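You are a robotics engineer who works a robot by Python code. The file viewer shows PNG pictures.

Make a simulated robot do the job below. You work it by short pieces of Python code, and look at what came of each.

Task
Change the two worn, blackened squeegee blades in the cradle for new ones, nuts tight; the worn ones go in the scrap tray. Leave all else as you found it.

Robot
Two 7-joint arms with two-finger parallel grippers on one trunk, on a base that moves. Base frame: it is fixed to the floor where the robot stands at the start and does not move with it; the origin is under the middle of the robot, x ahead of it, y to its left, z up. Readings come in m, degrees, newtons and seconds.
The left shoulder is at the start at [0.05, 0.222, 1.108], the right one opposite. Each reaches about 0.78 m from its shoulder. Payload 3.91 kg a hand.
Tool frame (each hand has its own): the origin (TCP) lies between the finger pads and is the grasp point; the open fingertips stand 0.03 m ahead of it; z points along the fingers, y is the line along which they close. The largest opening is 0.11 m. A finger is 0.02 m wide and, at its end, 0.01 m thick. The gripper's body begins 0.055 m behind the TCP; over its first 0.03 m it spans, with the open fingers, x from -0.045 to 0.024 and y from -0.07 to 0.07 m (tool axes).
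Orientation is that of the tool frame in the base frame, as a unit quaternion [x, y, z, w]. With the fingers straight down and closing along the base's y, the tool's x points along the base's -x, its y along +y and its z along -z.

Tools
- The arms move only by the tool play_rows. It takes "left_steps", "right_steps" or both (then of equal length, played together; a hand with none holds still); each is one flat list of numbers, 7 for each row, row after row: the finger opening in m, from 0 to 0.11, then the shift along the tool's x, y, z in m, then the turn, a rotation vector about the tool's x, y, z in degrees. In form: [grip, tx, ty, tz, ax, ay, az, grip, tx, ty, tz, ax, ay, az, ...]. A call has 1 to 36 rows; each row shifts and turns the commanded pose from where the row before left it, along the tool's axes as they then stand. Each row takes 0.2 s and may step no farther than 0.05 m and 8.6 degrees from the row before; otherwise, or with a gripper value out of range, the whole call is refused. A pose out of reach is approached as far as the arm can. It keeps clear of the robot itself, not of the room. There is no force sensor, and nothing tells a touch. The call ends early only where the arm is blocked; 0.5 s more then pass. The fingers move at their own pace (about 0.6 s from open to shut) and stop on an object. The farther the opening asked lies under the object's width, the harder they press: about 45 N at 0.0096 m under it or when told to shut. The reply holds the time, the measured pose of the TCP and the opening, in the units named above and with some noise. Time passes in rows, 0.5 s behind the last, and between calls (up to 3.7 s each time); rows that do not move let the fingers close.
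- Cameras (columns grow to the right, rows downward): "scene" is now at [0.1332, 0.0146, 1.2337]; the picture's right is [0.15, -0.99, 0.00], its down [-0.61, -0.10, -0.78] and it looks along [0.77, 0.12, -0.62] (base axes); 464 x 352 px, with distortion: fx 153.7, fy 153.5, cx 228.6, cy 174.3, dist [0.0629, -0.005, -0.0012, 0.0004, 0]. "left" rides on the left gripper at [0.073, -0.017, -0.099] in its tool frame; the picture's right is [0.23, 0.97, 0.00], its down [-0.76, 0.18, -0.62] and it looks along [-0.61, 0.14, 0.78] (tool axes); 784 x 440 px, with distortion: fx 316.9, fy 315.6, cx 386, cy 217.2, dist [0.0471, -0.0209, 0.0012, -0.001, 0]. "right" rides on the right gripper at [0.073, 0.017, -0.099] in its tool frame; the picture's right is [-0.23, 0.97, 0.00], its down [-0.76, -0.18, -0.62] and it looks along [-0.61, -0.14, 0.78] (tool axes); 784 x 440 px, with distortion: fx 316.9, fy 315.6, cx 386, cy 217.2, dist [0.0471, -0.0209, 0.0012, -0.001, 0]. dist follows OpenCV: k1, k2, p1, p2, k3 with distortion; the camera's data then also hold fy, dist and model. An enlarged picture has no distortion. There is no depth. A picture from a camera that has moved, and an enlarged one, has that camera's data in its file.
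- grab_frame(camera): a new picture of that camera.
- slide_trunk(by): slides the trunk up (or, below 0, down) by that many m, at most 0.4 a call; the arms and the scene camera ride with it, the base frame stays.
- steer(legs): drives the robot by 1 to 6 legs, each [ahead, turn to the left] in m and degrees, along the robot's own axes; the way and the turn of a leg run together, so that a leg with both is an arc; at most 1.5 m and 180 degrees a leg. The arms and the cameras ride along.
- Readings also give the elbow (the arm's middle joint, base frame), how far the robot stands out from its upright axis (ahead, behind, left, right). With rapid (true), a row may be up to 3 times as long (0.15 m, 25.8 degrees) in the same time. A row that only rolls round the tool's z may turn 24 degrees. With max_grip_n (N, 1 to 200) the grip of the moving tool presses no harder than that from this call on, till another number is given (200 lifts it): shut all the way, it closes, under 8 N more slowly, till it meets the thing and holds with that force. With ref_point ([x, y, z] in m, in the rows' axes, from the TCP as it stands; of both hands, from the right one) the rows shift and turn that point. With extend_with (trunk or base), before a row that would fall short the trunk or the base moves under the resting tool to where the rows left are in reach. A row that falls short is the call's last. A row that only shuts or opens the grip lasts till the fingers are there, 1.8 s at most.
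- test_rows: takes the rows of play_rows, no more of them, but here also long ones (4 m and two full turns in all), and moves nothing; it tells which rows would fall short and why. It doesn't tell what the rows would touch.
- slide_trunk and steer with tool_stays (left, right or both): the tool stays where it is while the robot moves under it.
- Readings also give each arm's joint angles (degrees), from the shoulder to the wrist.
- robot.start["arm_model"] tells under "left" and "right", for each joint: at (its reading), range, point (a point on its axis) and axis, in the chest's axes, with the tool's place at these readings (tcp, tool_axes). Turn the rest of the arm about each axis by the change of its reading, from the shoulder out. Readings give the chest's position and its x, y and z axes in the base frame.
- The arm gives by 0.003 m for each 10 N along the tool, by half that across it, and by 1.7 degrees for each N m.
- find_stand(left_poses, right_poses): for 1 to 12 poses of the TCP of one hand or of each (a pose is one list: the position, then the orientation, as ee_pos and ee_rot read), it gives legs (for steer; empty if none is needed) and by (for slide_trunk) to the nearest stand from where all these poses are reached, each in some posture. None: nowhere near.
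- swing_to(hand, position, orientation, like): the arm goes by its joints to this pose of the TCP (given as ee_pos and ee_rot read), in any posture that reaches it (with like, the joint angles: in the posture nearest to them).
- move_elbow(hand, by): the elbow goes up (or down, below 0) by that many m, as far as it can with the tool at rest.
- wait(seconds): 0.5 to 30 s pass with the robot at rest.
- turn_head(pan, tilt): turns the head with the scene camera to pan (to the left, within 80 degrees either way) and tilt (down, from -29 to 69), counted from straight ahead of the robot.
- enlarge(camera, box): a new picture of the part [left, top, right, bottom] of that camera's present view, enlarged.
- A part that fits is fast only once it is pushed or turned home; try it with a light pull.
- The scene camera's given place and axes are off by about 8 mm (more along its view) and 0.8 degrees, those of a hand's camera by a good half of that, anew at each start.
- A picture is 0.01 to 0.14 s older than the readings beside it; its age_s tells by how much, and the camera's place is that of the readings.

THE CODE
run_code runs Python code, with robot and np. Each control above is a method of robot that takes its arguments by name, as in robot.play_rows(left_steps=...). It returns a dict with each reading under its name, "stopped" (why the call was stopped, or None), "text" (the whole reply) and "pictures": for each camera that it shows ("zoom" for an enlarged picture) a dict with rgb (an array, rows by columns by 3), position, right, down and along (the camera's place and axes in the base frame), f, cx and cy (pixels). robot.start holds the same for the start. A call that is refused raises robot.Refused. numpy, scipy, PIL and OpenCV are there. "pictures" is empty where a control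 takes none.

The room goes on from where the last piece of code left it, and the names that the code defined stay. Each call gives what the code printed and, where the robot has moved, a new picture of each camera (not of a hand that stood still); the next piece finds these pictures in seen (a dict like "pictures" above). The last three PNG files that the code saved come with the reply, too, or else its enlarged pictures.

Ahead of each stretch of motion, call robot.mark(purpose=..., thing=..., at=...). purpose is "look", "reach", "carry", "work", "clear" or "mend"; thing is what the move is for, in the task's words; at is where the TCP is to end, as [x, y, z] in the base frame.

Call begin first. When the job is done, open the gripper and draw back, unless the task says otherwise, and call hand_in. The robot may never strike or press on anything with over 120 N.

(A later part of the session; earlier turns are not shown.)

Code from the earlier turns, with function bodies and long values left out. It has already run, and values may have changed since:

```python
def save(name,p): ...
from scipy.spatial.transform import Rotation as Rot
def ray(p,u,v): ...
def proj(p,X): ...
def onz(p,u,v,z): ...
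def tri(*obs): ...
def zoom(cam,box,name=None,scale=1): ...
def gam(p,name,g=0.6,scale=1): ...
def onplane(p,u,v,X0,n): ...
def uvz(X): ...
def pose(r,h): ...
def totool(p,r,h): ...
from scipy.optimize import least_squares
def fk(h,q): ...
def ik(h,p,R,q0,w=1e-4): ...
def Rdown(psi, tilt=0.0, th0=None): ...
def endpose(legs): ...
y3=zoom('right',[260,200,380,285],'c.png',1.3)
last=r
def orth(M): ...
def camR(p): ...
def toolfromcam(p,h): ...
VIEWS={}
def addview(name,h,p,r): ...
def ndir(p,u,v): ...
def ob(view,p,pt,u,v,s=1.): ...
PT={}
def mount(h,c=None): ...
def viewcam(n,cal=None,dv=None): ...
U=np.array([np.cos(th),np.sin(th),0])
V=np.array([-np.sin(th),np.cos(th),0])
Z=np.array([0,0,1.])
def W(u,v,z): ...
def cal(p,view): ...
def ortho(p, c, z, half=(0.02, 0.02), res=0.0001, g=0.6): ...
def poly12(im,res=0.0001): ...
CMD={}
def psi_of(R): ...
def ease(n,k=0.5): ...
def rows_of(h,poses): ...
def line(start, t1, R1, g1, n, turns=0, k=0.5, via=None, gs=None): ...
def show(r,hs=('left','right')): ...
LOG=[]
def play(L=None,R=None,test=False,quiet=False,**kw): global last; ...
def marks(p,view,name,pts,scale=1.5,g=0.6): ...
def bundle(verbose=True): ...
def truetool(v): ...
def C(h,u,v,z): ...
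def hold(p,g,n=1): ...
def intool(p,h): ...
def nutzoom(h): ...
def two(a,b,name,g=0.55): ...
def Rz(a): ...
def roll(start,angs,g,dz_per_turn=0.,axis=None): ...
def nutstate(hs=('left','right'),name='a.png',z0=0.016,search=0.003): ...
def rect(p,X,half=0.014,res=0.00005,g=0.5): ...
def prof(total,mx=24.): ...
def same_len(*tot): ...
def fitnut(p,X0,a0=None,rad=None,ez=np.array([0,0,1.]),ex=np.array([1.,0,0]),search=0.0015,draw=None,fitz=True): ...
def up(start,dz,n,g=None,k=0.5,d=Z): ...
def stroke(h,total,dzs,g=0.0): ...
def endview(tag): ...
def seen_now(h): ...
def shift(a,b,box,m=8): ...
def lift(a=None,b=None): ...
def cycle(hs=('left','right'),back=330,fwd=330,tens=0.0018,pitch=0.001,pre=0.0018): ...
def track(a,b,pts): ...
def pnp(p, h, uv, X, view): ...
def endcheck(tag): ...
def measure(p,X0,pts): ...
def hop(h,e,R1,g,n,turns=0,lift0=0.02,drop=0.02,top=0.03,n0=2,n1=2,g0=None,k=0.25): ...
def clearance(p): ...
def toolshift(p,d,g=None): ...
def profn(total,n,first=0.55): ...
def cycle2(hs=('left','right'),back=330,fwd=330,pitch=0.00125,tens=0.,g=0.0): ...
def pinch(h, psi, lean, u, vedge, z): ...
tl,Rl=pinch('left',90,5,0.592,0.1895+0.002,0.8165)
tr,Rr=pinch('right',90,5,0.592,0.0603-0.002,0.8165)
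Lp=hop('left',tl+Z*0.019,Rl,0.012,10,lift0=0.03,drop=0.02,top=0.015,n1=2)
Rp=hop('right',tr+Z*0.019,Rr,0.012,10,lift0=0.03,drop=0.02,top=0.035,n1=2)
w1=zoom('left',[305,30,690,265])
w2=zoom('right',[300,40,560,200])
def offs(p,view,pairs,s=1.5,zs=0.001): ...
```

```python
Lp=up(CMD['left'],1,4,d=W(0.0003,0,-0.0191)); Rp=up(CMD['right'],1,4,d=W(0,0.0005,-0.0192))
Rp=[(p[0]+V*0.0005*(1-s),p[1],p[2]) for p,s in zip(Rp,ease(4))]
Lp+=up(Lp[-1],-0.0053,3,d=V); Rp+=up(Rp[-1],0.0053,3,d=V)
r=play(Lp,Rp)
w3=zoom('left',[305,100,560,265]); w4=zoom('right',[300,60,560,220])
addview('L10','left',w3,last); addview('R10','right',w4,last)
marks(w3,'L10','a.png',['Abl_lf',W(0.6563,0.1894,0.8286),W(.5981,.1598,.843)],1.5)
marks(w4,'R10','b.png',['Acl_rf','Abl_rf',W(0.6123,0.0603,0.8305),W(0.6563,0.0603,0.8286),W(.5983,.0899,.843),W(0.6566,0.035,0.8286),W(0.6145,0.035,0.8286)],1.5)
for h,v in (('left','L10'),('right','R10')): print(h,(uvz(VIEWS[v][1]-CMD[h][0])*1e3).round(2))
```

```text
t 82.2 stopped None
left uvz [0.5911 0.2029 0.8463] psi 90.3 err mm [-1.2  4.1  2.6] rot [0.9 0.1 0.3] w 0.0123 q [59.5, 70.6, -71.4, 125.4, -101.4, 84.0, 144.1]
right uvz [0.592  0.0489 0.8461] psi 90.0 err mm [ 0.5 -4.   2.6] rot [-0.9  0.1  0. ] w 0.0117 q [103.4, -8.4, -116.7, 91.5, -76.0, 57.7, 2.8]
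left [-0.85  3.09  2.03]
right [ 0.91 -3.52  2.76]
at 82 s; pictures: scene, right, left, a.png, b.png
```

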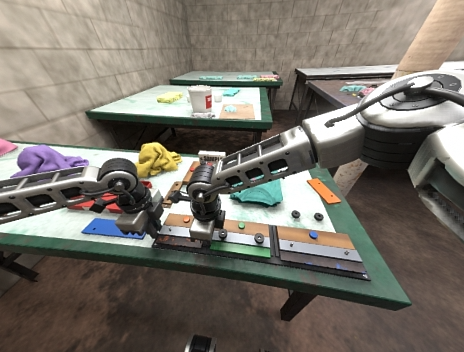

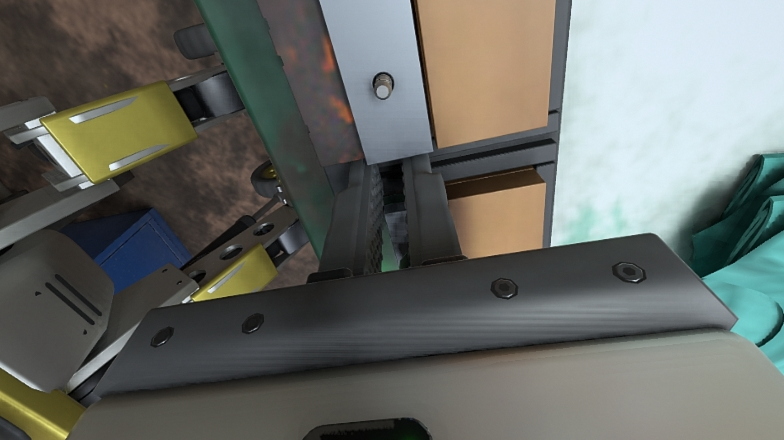

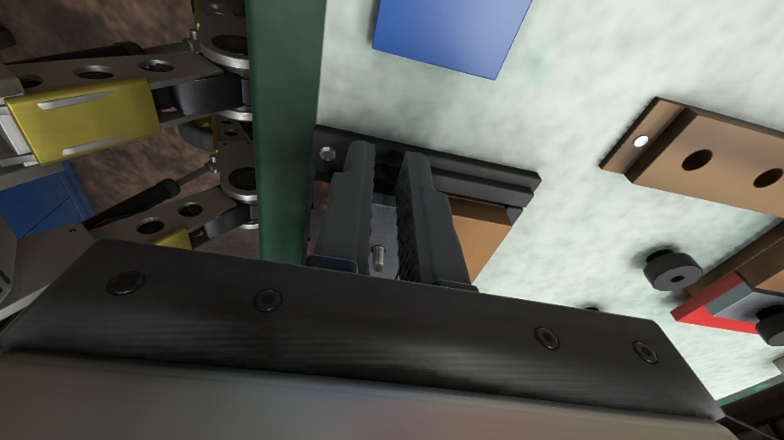

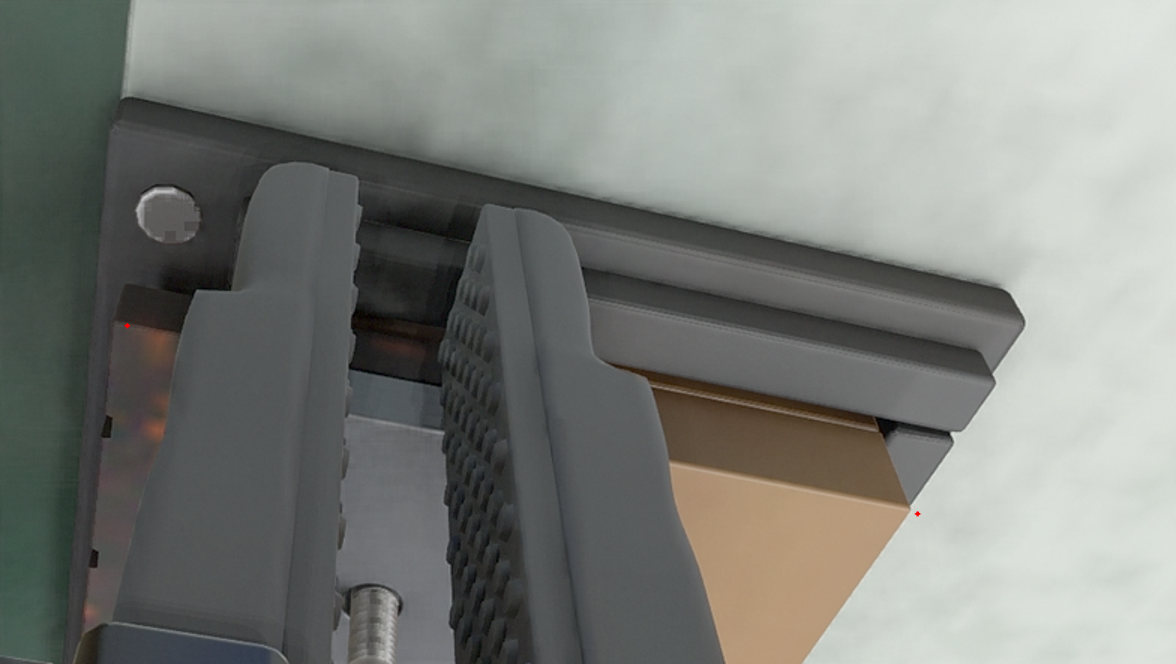

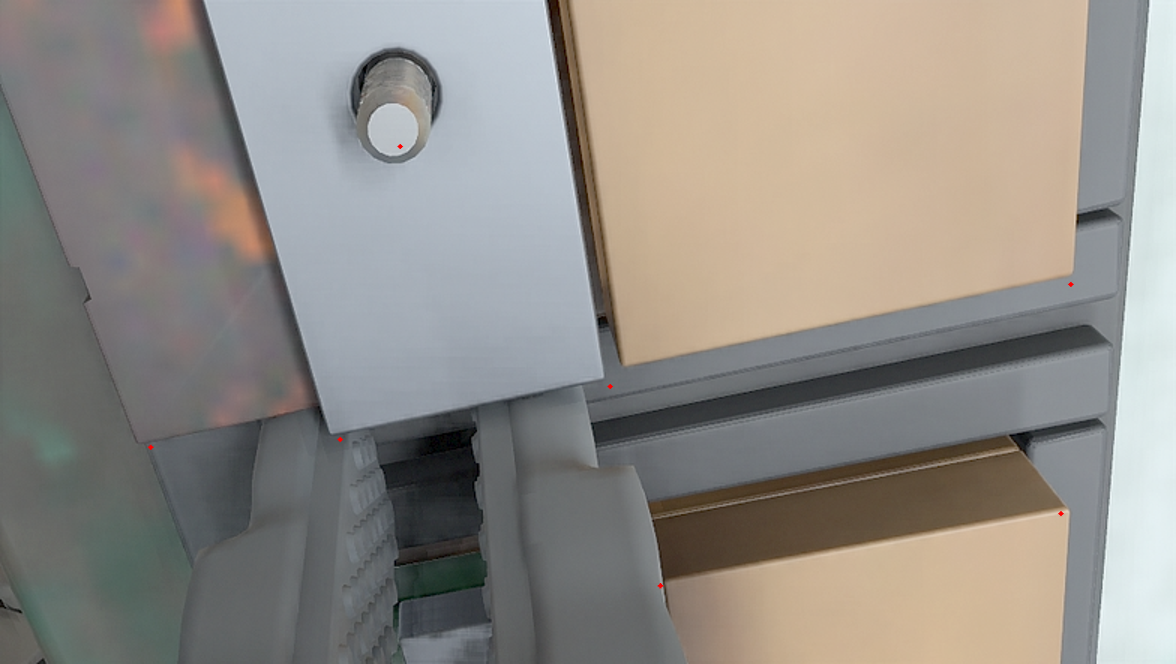

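```python
SPOT=np.array([0.712,0.11])
robot.mark(purpose='carry',thing='worn short blade with its clamp strip',at=(CMD['left'][0]+W(0.124,-0.015,-0.0143)).tolist())
r=play(up(CMD['left'],0.014,3),up(CMD['right'],0.014,3))
w5=zoom('left',[305,100,560,265]); w6=zoom('right',[300,60,560,220]); two(w5,w6,'a.png',0.6); a=zoom('scene',[145,200,225,260],'b.png',2)
```

```text
t 83.3 stopped None
left uvz [0.5919 0.2025 0.8607] psi 90.3 err mm [-0.4  3.7  3. ] rot [1.2 0.1 0.3] w 0.0122 q [60.9, 70.8, -70.2, 126.1, -99.7, 86.0, 144.4]
right uvz [0.5906 0.0486 0.8584] psi 90.1 err mm [-0.9 -4.2  0.9] rot [-1.1  0.1  0.1] w 0.0117 q [104.8, -8.0, -115.3, 92.0, -74.8, 59.2, 2.6]
at 83 s; pictures: scene, right, left, a.png, b.png
```

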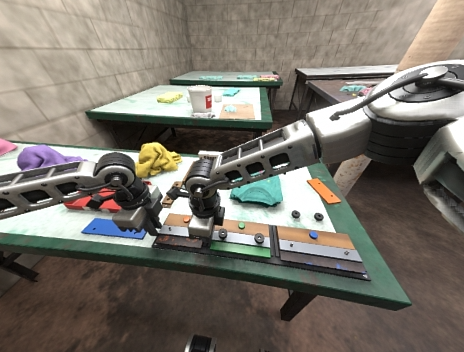

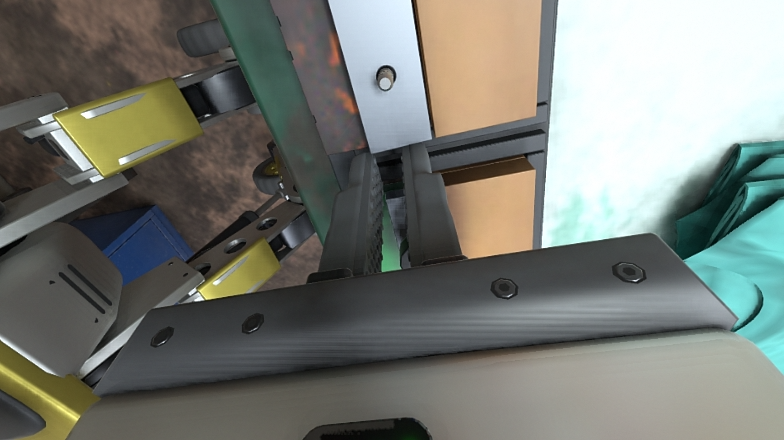

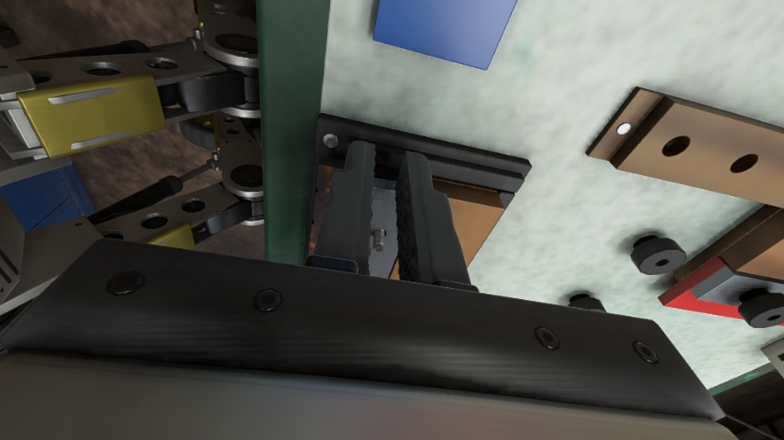

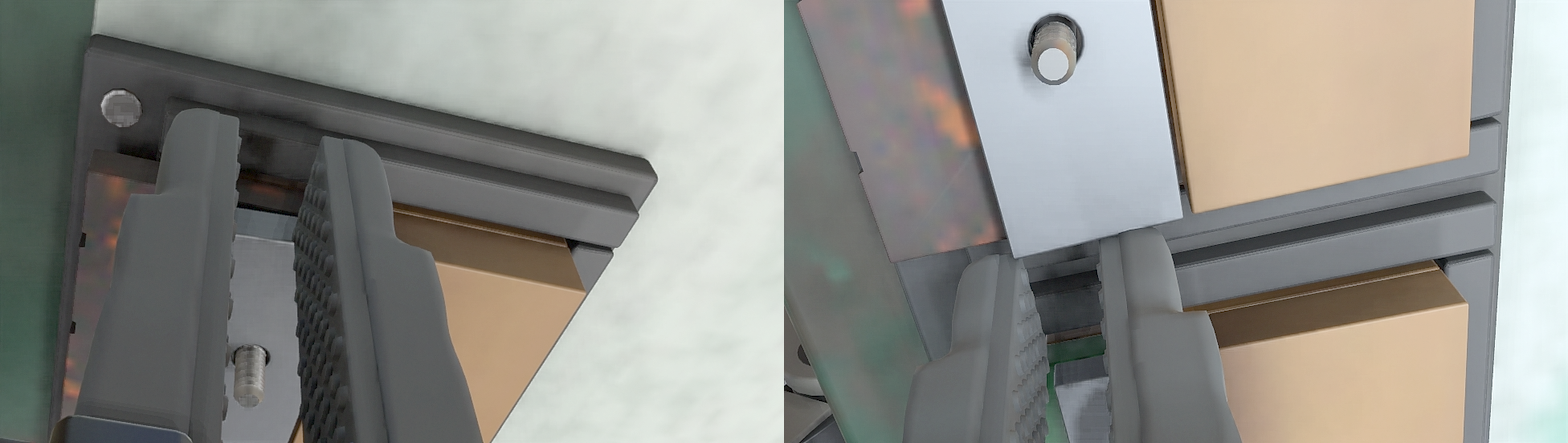

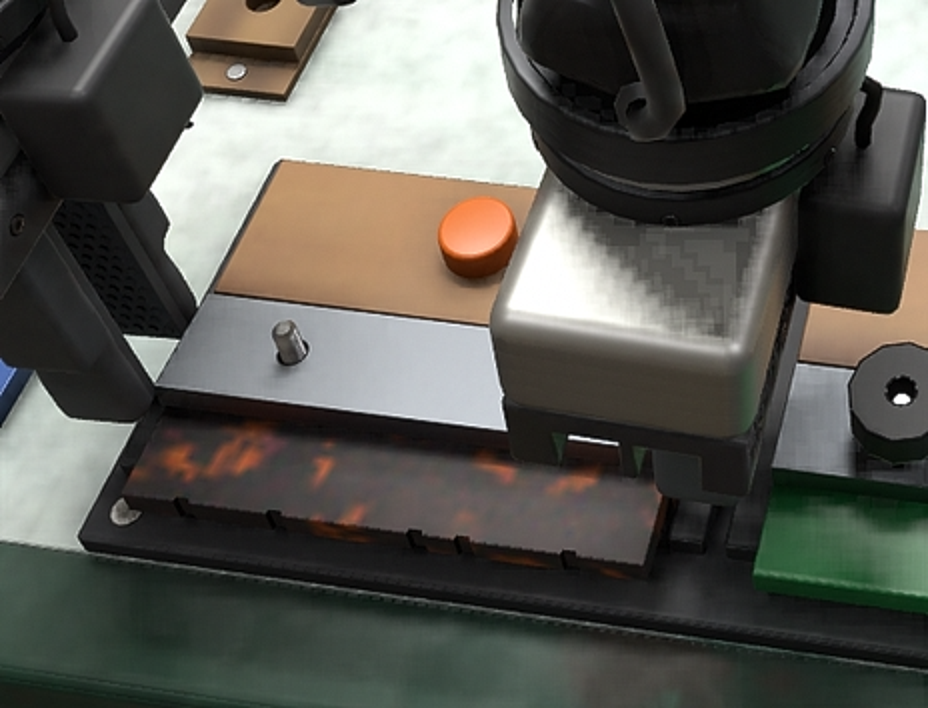

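```python
addview('L11','left',w5,last); addview('R11','right',w6,last)
marks(w5,'L11','a.png',['Abl_lf',W(0.6563,0.1894,0.8286),W(.5981,.1598,.843),W(.5981,.1598,.8305)],1.5)
marks(w6,'R11','b.png',['Acl_rf','Abl_rf',W(0.6123,0.0603,0.8305),W(0.6563,0.0603,0.8286),W(.5983,.0899,.843),W(0.6566,0.035,0.8286),W(0.6145,0.035,0.8286)],1.5)
p=zoom('scene',[148,218,188,248]); gam(p,'c.png',0.55,2.4)
```

```text
at 83 s; pictures: a.png, b.png, c.png
```

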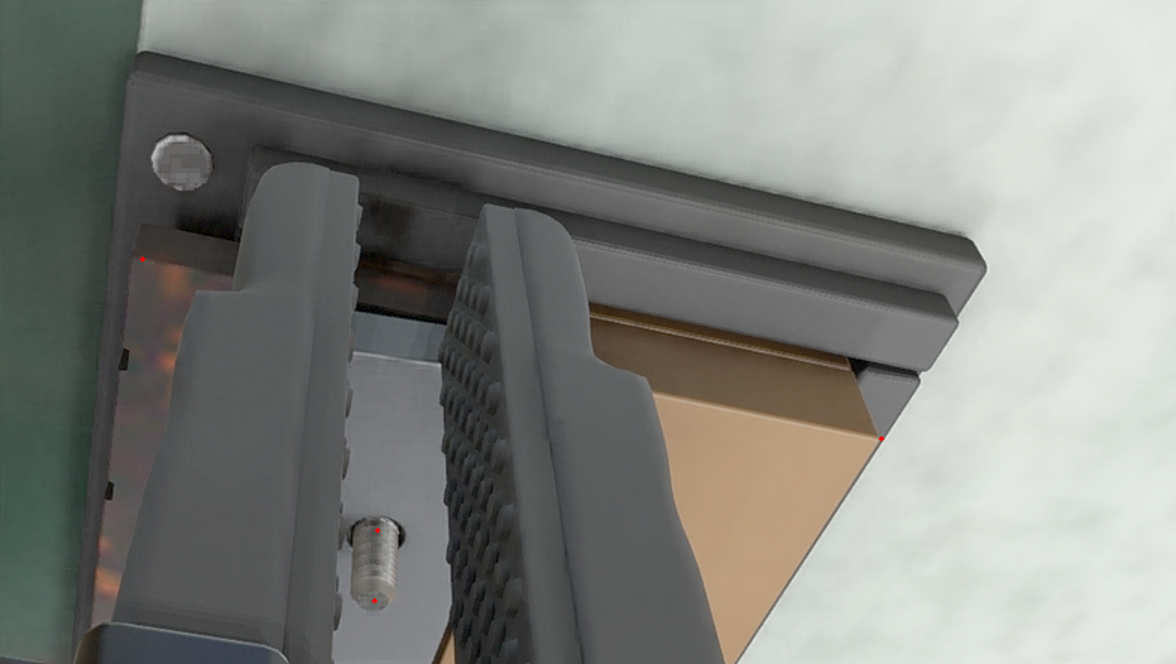

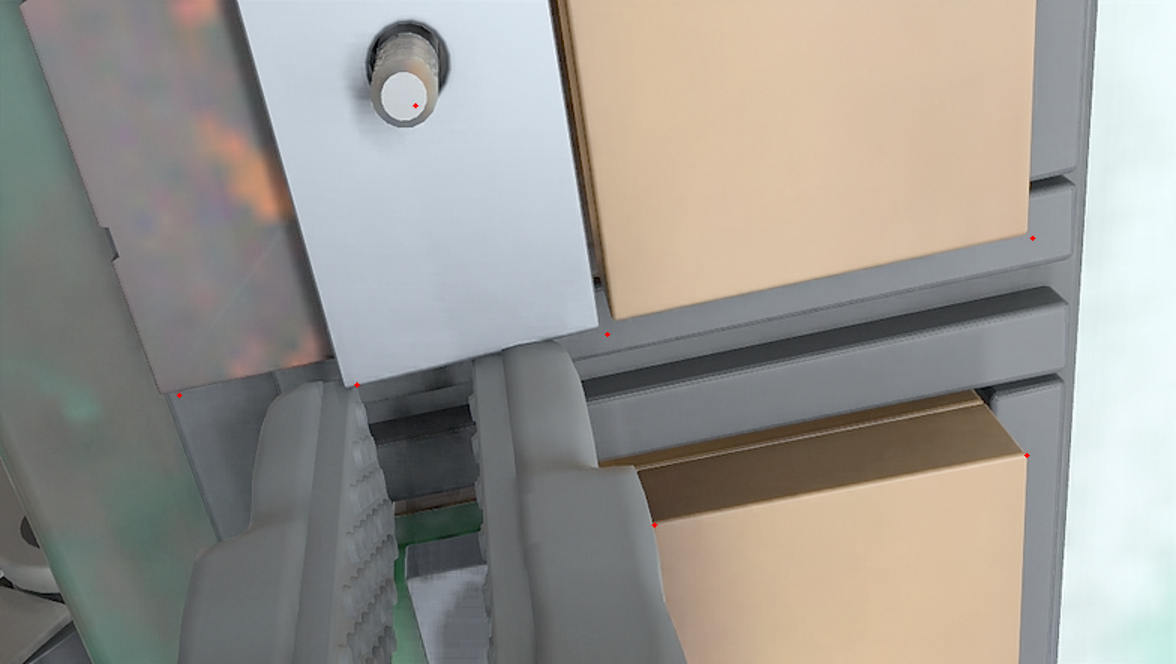

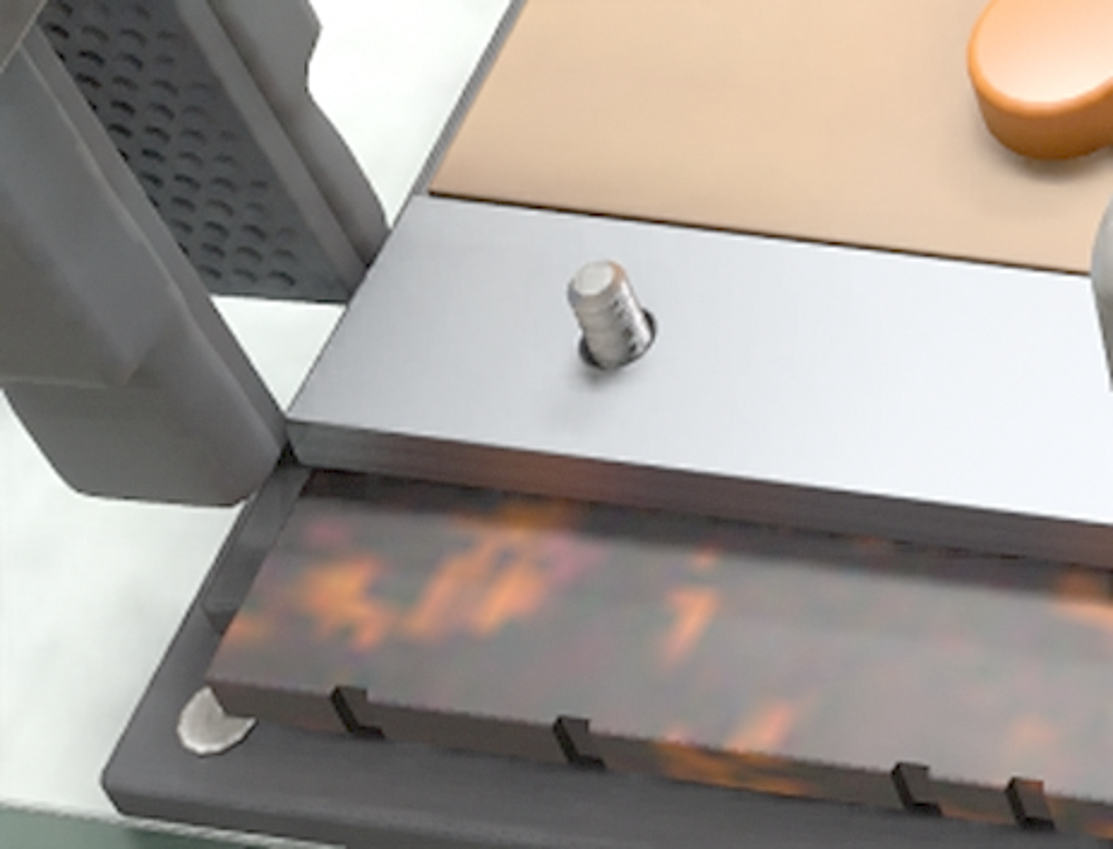

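```python
pa=zoom('left',[345,150,425,215])
r=robot.wait(seconds=1.0); last=r; show(r)
pb=zoom('left',[345,150,425,215]); two(pa,pb,'a.png',0.5)
q=cal(w5,'L11')
for n,(u,v) in dict(cl_top=(390,356),cl_bot=(390,318),bl_top=(390,309),bl_bot=(390,272),tip=(440,345)).items(): print(n,uvz(onplane(q,u/1.5,v/1.5,W(0,0.1899,0),V)))
print(uvz(VIEWS['L11'][1]+VIEWS['L11'][2]@[-0.01,0.0066,0.03]),uvz(VIEWS['L10'][1]+VIEWS['L10'][2]@[-0.01,0.0066,0.03]))
print(uvz(VIEWS['R11'][1]+VIEWS['R11'][2]@[0.01,0.0066,0.03]),uvz(VIEWS['R10'][1]+VIEWS['R10'][2]@[0.01,0.0066,0.03]))
```

```text
t 84.3 stopped None
left uvz [0.592  0.2024 0.8608] psi 90.2 err mm [-0.3  3.6  3.1] rot [ 1.  -0.   0.2] w 0.0122 q [60.9, 70.8, -70.1, 126.1, -99.7, 85.9, 144.2]
right uvz [0.5906 0.0485 0.8584] psi 90.1 err mm [-0.9 -4.3  0.9] rot [-1.1  0.1  0.1] w 0.0117 q [104.8, -8.0, -115.3, 91.9, -74.8, 59.2, 2.6]
cl_top [0.593  0.1899 0.8324]
cl_bot [0.5929 0.1899 0.825 ]
bl_top [0.5928 0.1899 0.8231]
bl_bot [0.5926 0.1899 0.8152]
tip [0.599  0.1899 0.8283]
[0.5986 0.1902 0.8302] [0.5981 0.1898 0.8165]
[0.5979 0.0614 0.8301] [0.599  0.0614 0.8171]
at 84 s; pictures: scene, a.png
```

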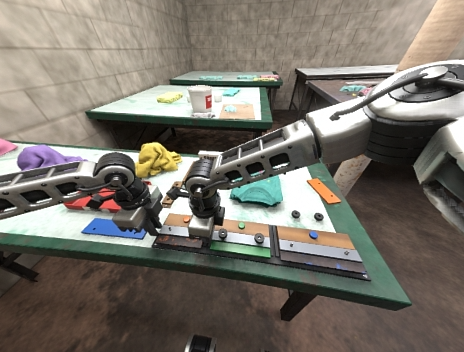

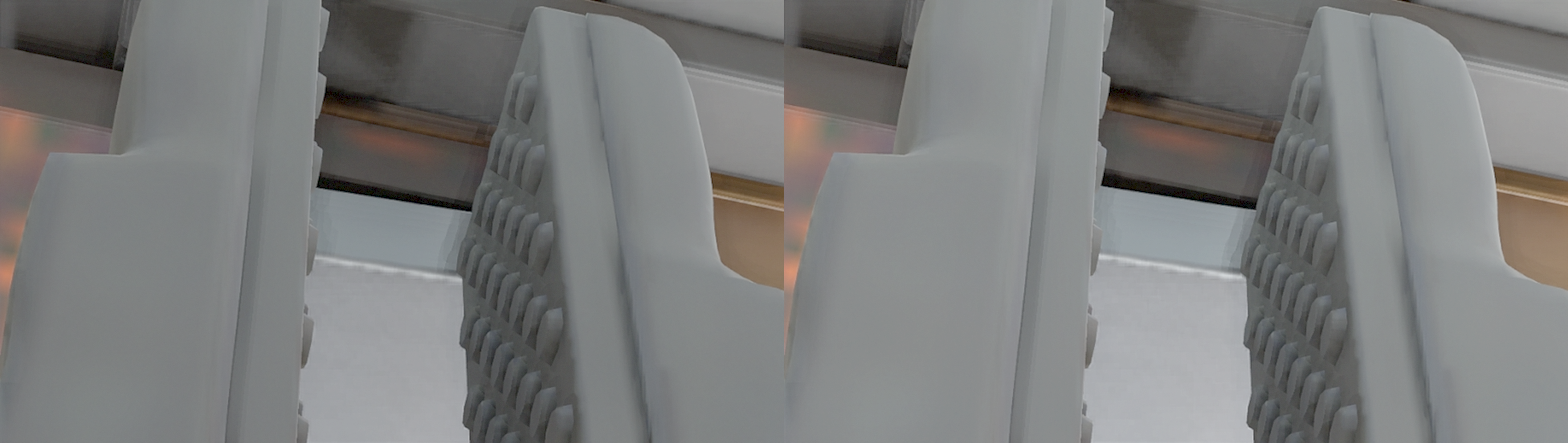

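```python
def fkw(h,r):
    t,R,pts=fk(h,r[h+'_joint angles']); A=np.array(r['chest axes']).T; c=np.array(r['chest position'])
    return c+A@t,A@R,(A@pts.T).T+c
for cmd,r_ in LOG[-4:]:
    for h in ('left','right'):
        t,R,pts=fkw(h,r_); t2,R2=pose(r_,h); wr=cmd[h][0]-cmd[h][1][:,2]*0.19
        print(h,'FK-cmd',(uvz(t-cmd[h][0])*1e3).round(1),uvz(Rot.from_matrix(R@cmd[h][1].T).as_rotvec(degrees=True)).round(2),'wrist',(uvz(pts[5]-wr)*1e3).round(1),'| read-cmd',(uvz(t2-cmd[h][0])*1e3).round(1),uvz(Rot.from_matrix(R2@cmd[h][1].T).as_rotvec(degrees=True)).round(2),r_['chest position'])
```

```text
left FK-cmd [-0.7  2.2  1.8] [ 0.24  0.04 -0.06] wrist [-0.6  1.3  1.8] | read-cmd [-0.6  0.9  1.5] [ 0.16 -0.02 -0.01] [0.256, -0.0074, 1.1064]
right FK-cmd [ 1.  -0.3  2.7] [ 0.11 -0.02 -0.  ] wrist [ 0.9 -0.7  2.7] | read-cmd [ 1.4 -1.3  2.8] [ 0.11 -0.03  0.13] [0.256, -0.0074, 1.1064]
left FK-cmd [-0.4  1.1  2.2] [0.11 0.09 0.15] wrist [-0.2  0.6  2.2] | read-cmd [-0.9  0.4  2.1] [0.13 0.16 0.17] [0.2568, -0.0086, 1.1083]
right FK-cmd [-0.6 -1.   2.4] [-0.12  0.11  0.07] wrist [-0.2 -0.5  2.5] | read-cmd [-0.6 -0.4  2.4] [-0.02  0.07  0.18] [0.2568, -0.0086, 1.1083]
left FK-cmd [-0.6  4.4  2.7] [0.89 0.17 0.44] wrist [-0.2  1.4  3. ] | read-cmd [-1.2  4.1  2.6] [0.93 0.09 0.33] [0.2566, -0.0087, 1.1083]
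right FK-cmd [ 0.6 -4.2  2.3] [-0.94 -0.04  0.11] wrist [ 0.4 -1.1  2.5] | read-cmd [ 0.5 -4.   2.6] [-0.92  0.09  0.02] [0.2566, -0.0087, 1.1083]
left FK-cmd [-0.4  4.6  2. ] [1.1  0.15 0.4 ] wrist [-0.   0.9  2.2] | read-cmd [-0.4  3.7  3. ] [1.18 0.14 0.33] [0.2568, -0.0085, 1.1083]
right FK-cmd [ 0.1 -3.8  1.6] [-1.2  -0.04  0.12] wrist [-0.1  0.2  1.9] | read-cmd [-0.9 -4.2  0.9] [-1.08  0.1   0.09] [0.2568, -0.0085, 1.1083]
at 84 s; pictures: none, as the robot has not moved
```

```python
def press(h,base,F):
    t,R,g=base; sg=-1 if h=='left' else 1; wr=t-R[:,2]*0.19
    Rq=Rot.from_rotvec(U*np.radians(0.37*F)*sg).as_matrix()
    return (wr+Rq@(t-wr)+V*sg*0.0002*F,Rq@R,g)
robot.mark(purpose='mend',thing='grip on the worn short blade',at=(CMD['left'][0]-Z*0.014).tolist())
P={}; BASE={}
for h,sg in (('left',-1),('right',1)):
    c=CMD[h]; p=[(c[0]-Z*0.0025,c[1],c[2])]; p+=up(p[-1],-sg*0.005,1,d=V); p+=hold(p[-1],0.012); p+=up(p[-1],-0.0115,2)
    BASE[h]=(p[-1][0]+V*sg*0.002,c[1],c[2]); p+=[press(h,BASE[h],F) for F in (0,3,6.5,9)]; P[h]=p
    print(uvz(press(h,BASE[h],9)[0]-BASE[h][0]))
r=play(P['left'],P['right'])
def vsbase():
    for h in ('left','right'):
        t,R=pose(last,h); print(h,'vs contact pose',(uvz(t-BASE[h][0])*1e3).round(1),uvz(Rot.from_matrix(R@BASE[h][1].T).as_rotvec(degrees=True)).round(2))
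vsbase(); w5=zoom('left',[305,100,560,265]); w6=zoom('right',[300,60,560,220]); two(w5,w6,'a.png',0.6)
```

```text
[ 0.     -0.0128  0.0013]
[-0.      0.0128  0.0013]
t 86.6 stopped None
left uvz [0.5912 0.2034 0.8459] psi 90.8 err mm [-1.1 14.4  0.9] rot [2.9 0.2 0.7] w 0.0122 q [58.6, 71.1, -70.5, 125.0, -100.6, 82.8, 143.4]
right uvz [0.5933 0.0477 0.8461] psi 89.7 err mm [  1.8 -14.9   1.3] rot [-3.1 -0.2 -0.3] w 0.0117 q [103.1, -7.5, -116.4, 92.2, -76.9, 56.9, 3.3]
left vs contact pose [-1.1  1.7  2.2] [-0.44  0.16  0.74]
right vs contact pose [ 1.8 -2.1  2.6] [ 0.2  -0.17 -0.32]
at 87 s; pictures: scene, right, left, a.png
```

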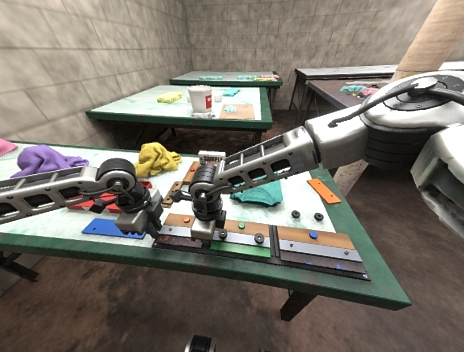

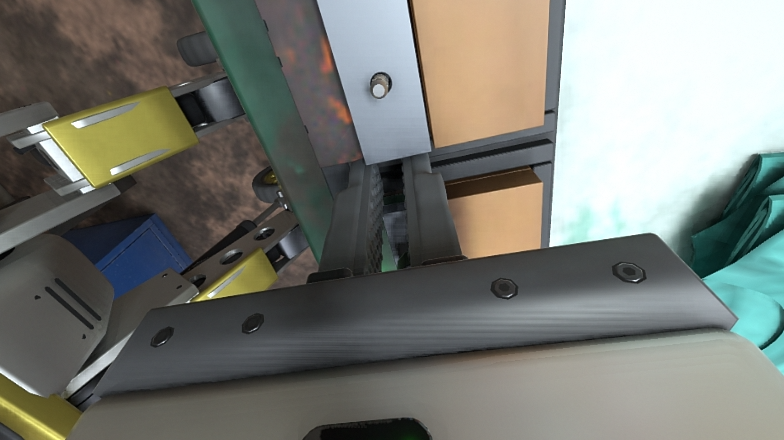

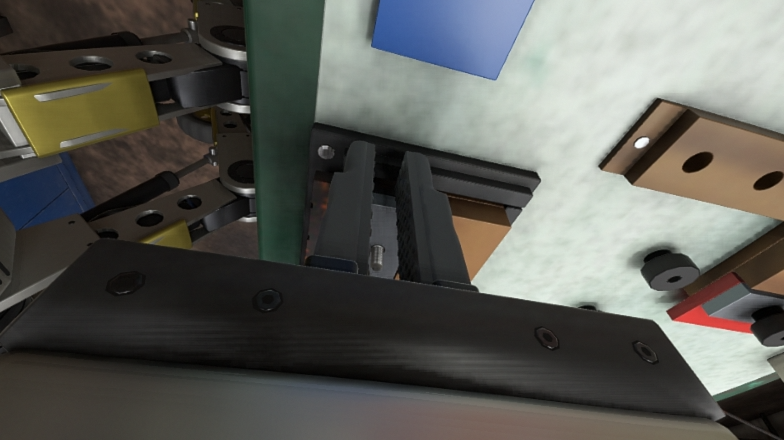

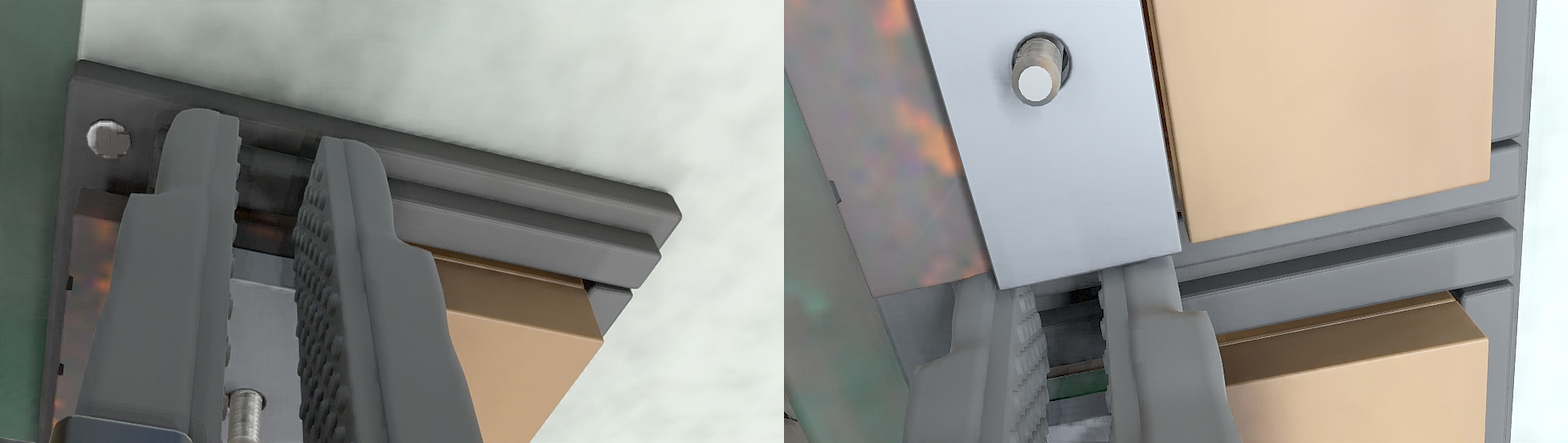

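```python
robot.mark(purpose='carry',thing='worn short blade with its clamp strip',at=(BASE['left'][0]+W(0.124,-0.015,-0.0143)).tolist())
r=play(up(CMD['left'],0.014,3),up(CMD['right'],0.014,3))
w5=zoom('left',[305,100,560,265]); w6=zoom('right',[300,60,560,220]); two(w5,w6,'a.png',0.6); a=zoom('scene',[145,200,225,260],'b.png',2)
```

```text
t 87.4 stopped None
left uvz [0.591  0.2021 0.8615] psi 90.6 err mm [-1.3 13.   2.5] rot [2.9 0.3 0.6] w 0.0122 q [60.2, 71.3, -69.2, 125.7, -98.5, 85.1, 143.6]
right uvz [0.593  0.0485 0.8579] psi 89.9 err mm [  1.5 -14.1  -0.9] rot [-3.4 -0.1 -0.2] w 0.0117 q [104.3, -7.0, -115.2, 92.7, -75.9, 58.2, 3.1]
at 87 s; pictures: scene, right, left, a.png, b.png
```

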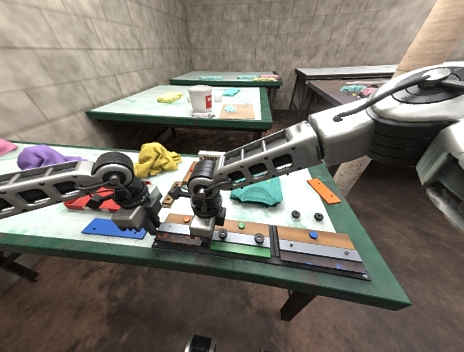

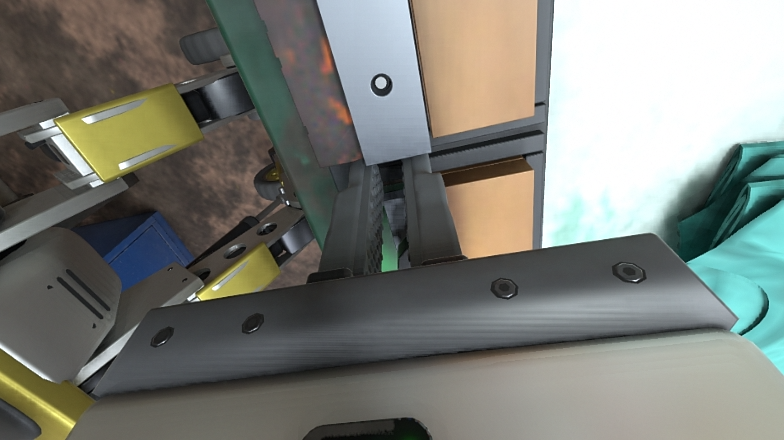

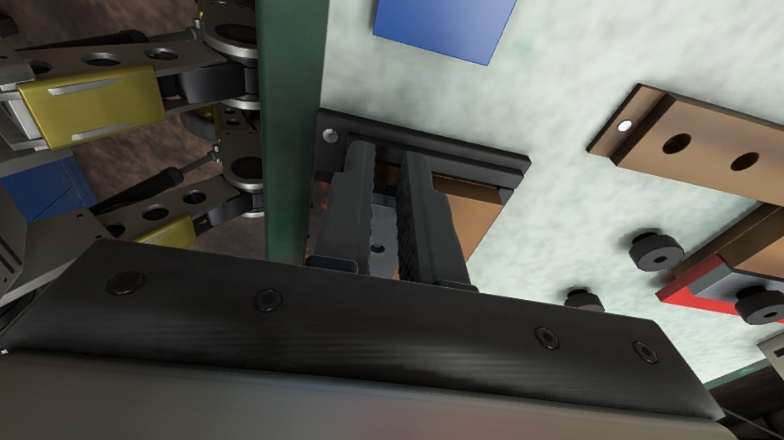

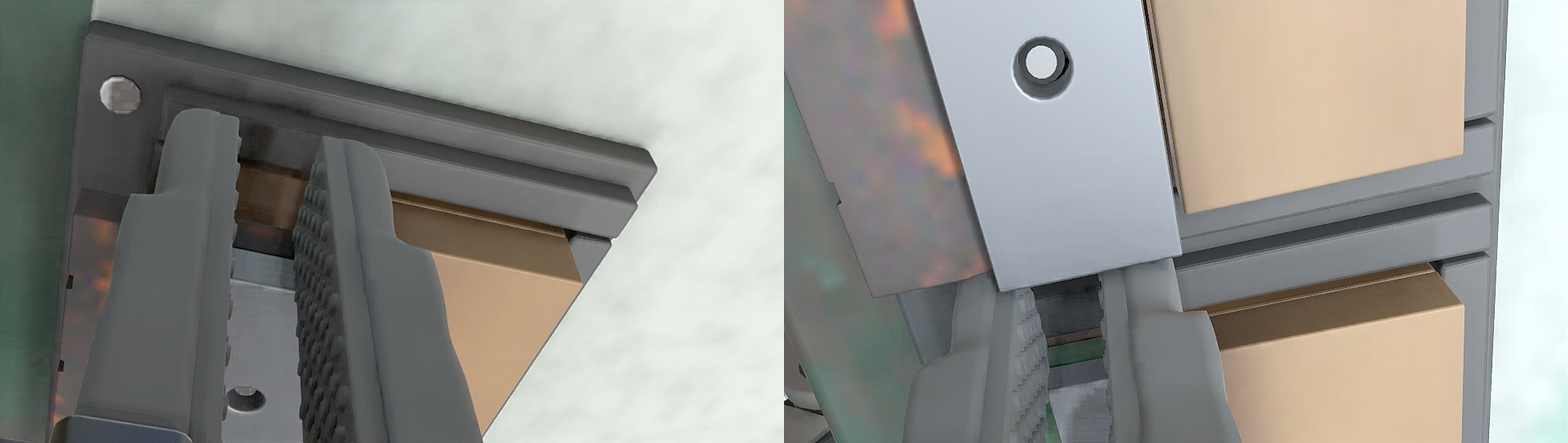

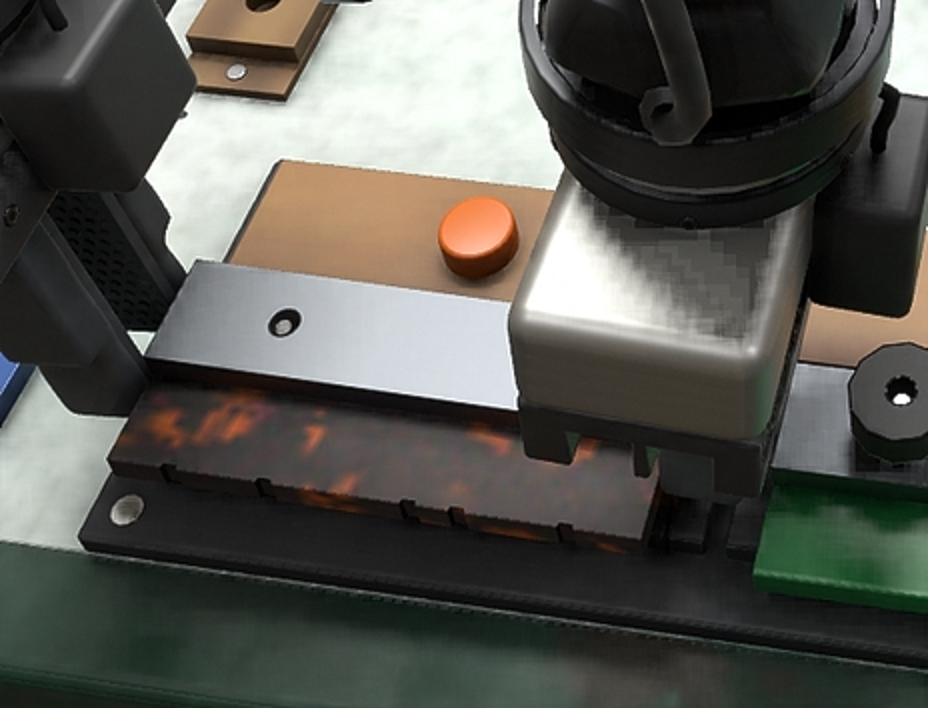

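```python
def carry_offsets(du,dv,z0,zend,ztop=0.040,n=7):
    # offsets from the pinch level
    out=[np.array([0,0,z]) for z in np.linspace(z0,ztop-0.004,3)[1:]]
    Pb=np.array([[0,0,ztop-0.004],[0,0,ztop+0.012],[du,dv,ztop+0.016],[du,dv,0.016]])
    for s in ease(n,0.2):
        out.append((1-s)**3*Pb[0]+3*s*(1-s)**2*Pb[1]+3*s*s*(1-s)*Pb[2]+s**3*Pb[3])
    for z in (0.002,zend+0.006,zend+0.0015,zend): out.append(np.array([du,dv,z]))
    return out
offs_=carry_offsets(0.124,-0.015,0.014,-0.0135,n=8); print(np.array(offs_))
P={h:[(press(h,BASE[h],9)[0]+W(*o),CMD[h][1],0.012) for o in offs_] for h in BASE}
play(P['left'],P['right'],test=True); r=play(P['left'],P['right'])
for h in BASE: BASE[h]=(BASE[h][0]+W(*offs_[-1]),BASE[h][1],0.012)
vsbase(); w5=zoom('left',[305,100,560,265]); w6=zoom('right',[300,60,560,220]); two(w5,w6,'a.png',0.6)
```

```text
[[ 0.      0.      0.025 ]
 [ 0.      0.      0.036 ]
 [ 0.0041 -0.0005  0.0407]
 [ 0.0168 -0.002   0.0448]
 [ 0.0372 -0.0045  0.0472]
 [ 0.062  -0.0075  0.047 ]
 [ 0.0868 -0.0105  0.0437]
 [ 0.1072 -0.013   0.0371]
 [ 0.1199 -0.0145  0.0275]
 [ 0.124  -0.015   0.016 ]
 [ 0.124  -0.015   0.002 ]
 [ 0.124  -0.015  -0.0075]
 [ 0.124  -0.015  -0.012 ]
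 [ 0.124  -0.015  -0.0135]]
every row is in reach
t 90.6 stopped None
left uvz [0.7163 0.1891 0.8325] psi 90.8 err mm [-0.  15.1  1. ] rot [2.6 0.1 0.7] w 0.0122 q [65.5, 51.4, -72.3, 94.7, -100.8, 85.7, 132.1]
right uvz [0.7201 0.0337 0.8301] psi 89.8 err mm [  4.6 -13.9  -1.2] rot [-2.7  0.  -0.1] w 0.0117 q [93.3, -7.6, -114.9, 62.2, -72.1, 64.3, -24.8]
left vs contact pose [-0.   2.3  2.3] [-0.69  0.1   0.74]
right vs contact pose [ 4.6 -1.1  0.1] [ 0.62  0.03 -0.15]
at 91 s; pictures: scene, right, left, a.png
```

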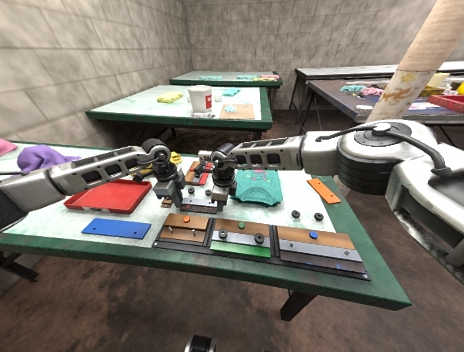

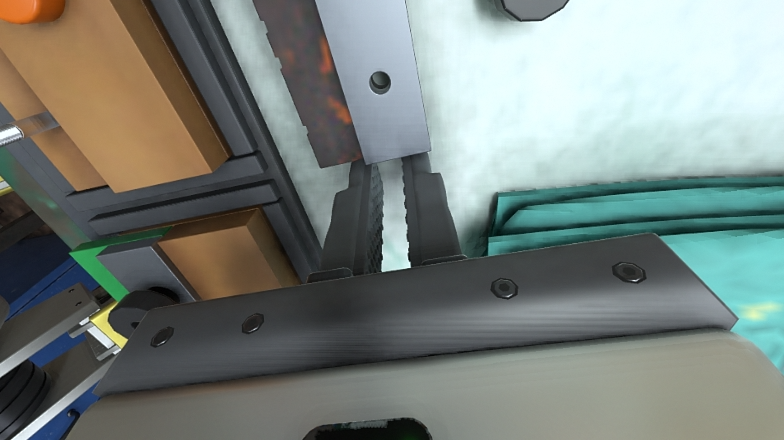

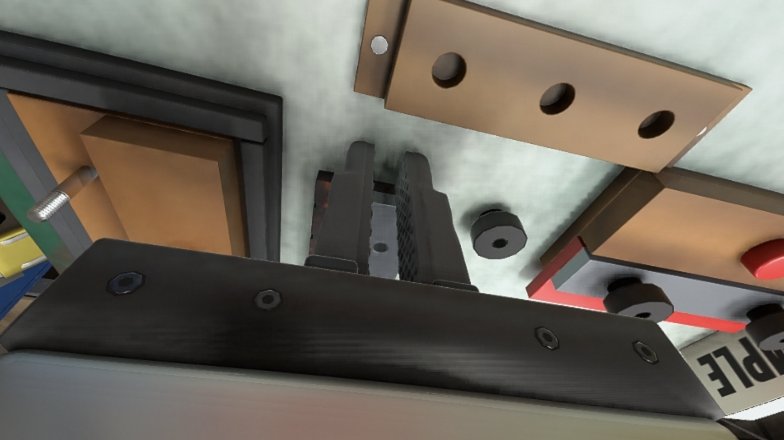

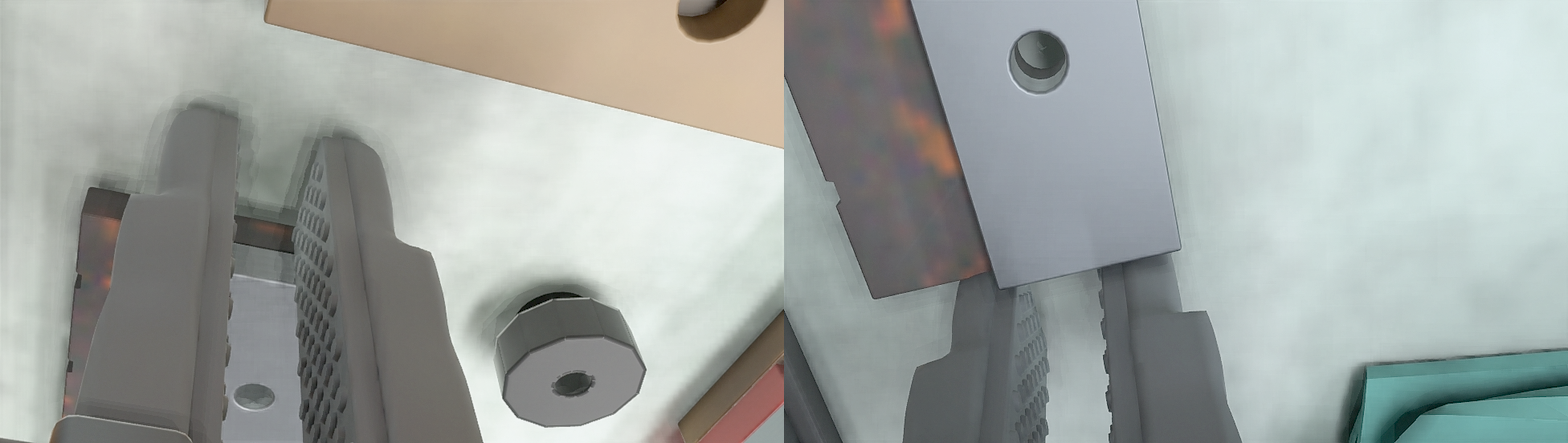

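```python
q=cal(y3,'R1'); ZB=0.8072
oc={n:uvz(onz(q,u/1.3,v/1.3,ZB)) for n,(u,v) in dict(nl=(352,83),fl=(737,451),fr=(571,526),h1=(322,244),h2=(535,433)).items()}; print(oc)
d=oc['fl']-oc['nl']; print(np.linalg.norm(d),np.degrees(np.arctan2(d[1],d[0])),np.linalg.norm(oc['fr']-oc['fl']),np.linalg.norm(oc['h1']-oc['h2']))
ORC=(oc['nl']+oc['fr'])/2; ORA=np.degrees(np.arctan2(d[1],d[0])); print(ORC)
addview('L12','left',w5,last); addview('R12','right',w6,last)
print('clamp right end',[uvz(onz(cal(w6,'R12'),u-784,v,0.8158)) for u,v in [(998,289),(1181,248),(1038,62)]],'blade',uvz(onz(cal(w6,'R12'),874-784,298,0.8078)))
print('left',uvz(onz(cal(w5,'L12'),254,397,0.8158)),uvz(onz(cal(w5,'L12'),83,213,0.8078)))
for tl_ in (0,5,10):
    print(tl_,ik('right',np.array(last['chest axes'])@(W(*ORC[:2],0.831)-last['chest position']),np.array(last['chest axes'])@Rdown(ORA,-tl_),np.array(last['right_joint angles']))) 
print(robot.find_stand(right_poses=[list(W(*ORC[:2],0.831))+list(Rot.from_matrix(Rdown(ORA)).as_quat())])['text'])
```

```text
{'nl': array([ 0.7895, -0.3446,  0.8072]), 'fl': array([ 0.9109, -0.3013,  0.8072]), 'fr': array([ 0.9271, -0.3478,  0.8072]), 'h1': array([ 0.8286, -0.3684,  0.8072]), 'h2': array([ 0.8944, -0.3448,  0.8072])}
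0.12890510285222065 19.647495681282592 0.04930916237023994 0.06995940803412067
[ 0.8583 -0.3462  0.8072]
clamp right end [array([0.7111, 0.0472, 0.8158]), array([0.7389, 0.0477, 0.8158]), array([0.7246, 0.0769, 0.8158])] blade [0.6896 0.0467 0.8078]
left [0.7238 0.1459 0.8158] [0.6875 0.1752 0.8078]
0 (array([  89.2888,   21.8207, -117.9312,   35.4923,  -66.7837,   73.5134,   -9.561 ]), np.float64(8.27625901536924e-08))
5 (array([  91.3705,   27.0252, -118.4243,   45.5569,  -68.3743,   66.4729,   -5.4323]), np.float64(2.0186490370886e-08))
10 (array([  92.8602,   31.2067, -119.0962,   53.2796,  -70.2304,   59.7769,   -2.2081]), np.float64(2.7449073659130655e-08))
legs: [[0.075, 0.0], [0.0, 15.0]]
by: 0.0
at 91 s; pictures: scene
```

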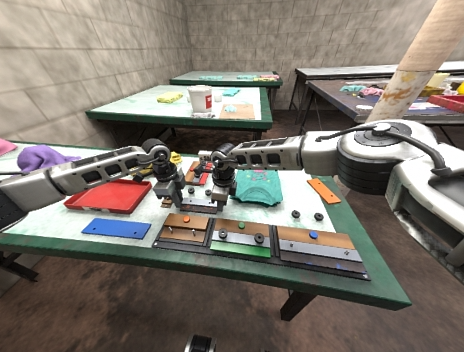

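```python
robot.mark(purpose='clear',thing='worn short blade with its clamp strip',at=(BASE['left'][0]+Z*0.03).tolist())
P={}
for h,sg in (('left',-1),('right',1)):
    p=[press(h,BASE[h],F) for F in (6,3,0)]; p+=up(p[-1],-sg*0.004,1,d=V); P[h]=p
ea=np.array([np.cos(np.radians(ORA)),np.sin(np.radians(ORA)),0]); OG=ORC-0.02*ea
sv=dict(CMD); CMD['right']=list(P['right'][-1]); CMD['left']=list(P['left'][-1])
Rp=hop('right',C('right',OG[0],OG[1],0.852),Rdown(ORA),0.068,11,lift0=0.035,drop=0.012,top=0.04,n1=1)
Lp=hop('left',C('left',0.728,0.215,0.89),Rdown(90.7),0.042,4,lift0=0.035,drop=0,top=0.0,n1=0); Lp+=hold(Lp[-1],0.042,len(Rp)-len(Lp))
CMD.update(sv)
print([tuple((uvz(q[0])-[0,0,.03]).round(3).tolist()) for q in Rp])
t_=play(P['left']+Lp+hold(Lp[-1],0.042),P['right']+Rp+up(Rp[-1],-0.021,1),test=True)
```

```text
[(0.716, 0.031, 0.818), (0.716, 0.031, 0.835), (0.717, 0.025, 0.843), (0.724, 0.005, 0.851), (0.735, -0.029, 0.857), (0.75, -0.076, 0.862), (0.768, -0.131, 0.864), (0.787, -0.19, 0.864), (0.805, -0.245, 0.861), (0.82, -0.292, 0.856), (0.831, -0.326, 0.849), (0.837, -0.346, 0.841), (0.839, -0.352, 0.832), (0.839, -0.352, 0.82)]
every row is in reach
at 91 s; pictures: scene
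```

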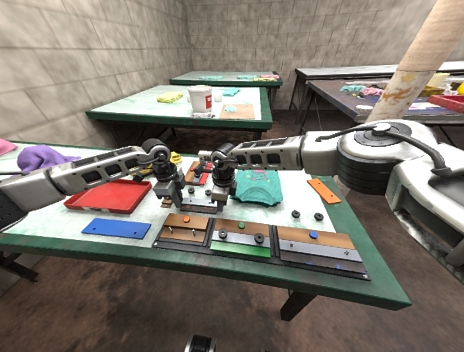

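```python
for h in P: P[h]+=up(P[h][-1],0.04,2,k=0)
r=play(P['left'],P['right'])
robot.mark(purpose='reach',thing='new orange blade',at=W(OG[0],OG[1],0.8325).tolist())
Rp=hop('right',C('right',OG[0],OG[1],0.852),Rdown(ORA),0.068,11,n0=0,drop=0.012,top=0.05,n1=1)
Lp=line(CMD['left'],C('left',0.728,0.21,0.885),Rdown(90.7),0.042,4); Lp+=hold(Lp[-1],0.042,len(Rp)-len(Lp))
r=play(Lp,Rp,rapid=True)
o1=zoom('right',[230,0,560,270]); addview('R13','right',o1,last); marks(o1,'R13','a.png',[W(*oc[k]) for k in oc],1.5)
o2=zoom('left',[270,60,560,290]); addview('L13','left',o2,last); marks(o2,'L13','b.png',[W(0.7238,0.1459,0.8158),W(0.6875,0.1752,0.8078),W(0.7246,0.0769,0.8158)],1.5)
```

```text
t 92.4 stopped None
left uvz [0.7157 0.1907 0.8728] psi 89.8 err mm [-0.6 -0.1  2.6] rot [-0.1 -0.1 -0.1] w 0.0122 q [69.3, 52.4, -70.5, 96.8, -98.3, 90.7, 132.1]
right uvz [0.7161 0.0301 0.8732] psi 89.9 err mm [ 0.6 -0.7  3.2] rot [-0.  -0.1 -0.2] w 0.0117 q [98.2, -6.0, -112.5, 65.9, -70.4, 67.9, -23.5]
t 95.2 stopped None
left uvz [0.7272 0.2114 0.886 ] psi 90.6 err mm [-0.8  1.4  2.7] rot [-0.1 -0.1 -0.1] w 0.0426 q [72.4, 51.4, -71.4, 94.0, -100.6, 95.2, 131.2]
right uvz [ 0.8393 -0.3529  0.8527] psi 19.5 err mm [ 0.4 -1.3  2.5] rot [ 0.2 -0.2 -0.1] w 0.0681 q [96.4, 28.1, -123.4, 49.3, -64.7, 71.2, -4.6]
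at 95 s; pictures: scene, right, left, a.png, b.png
```

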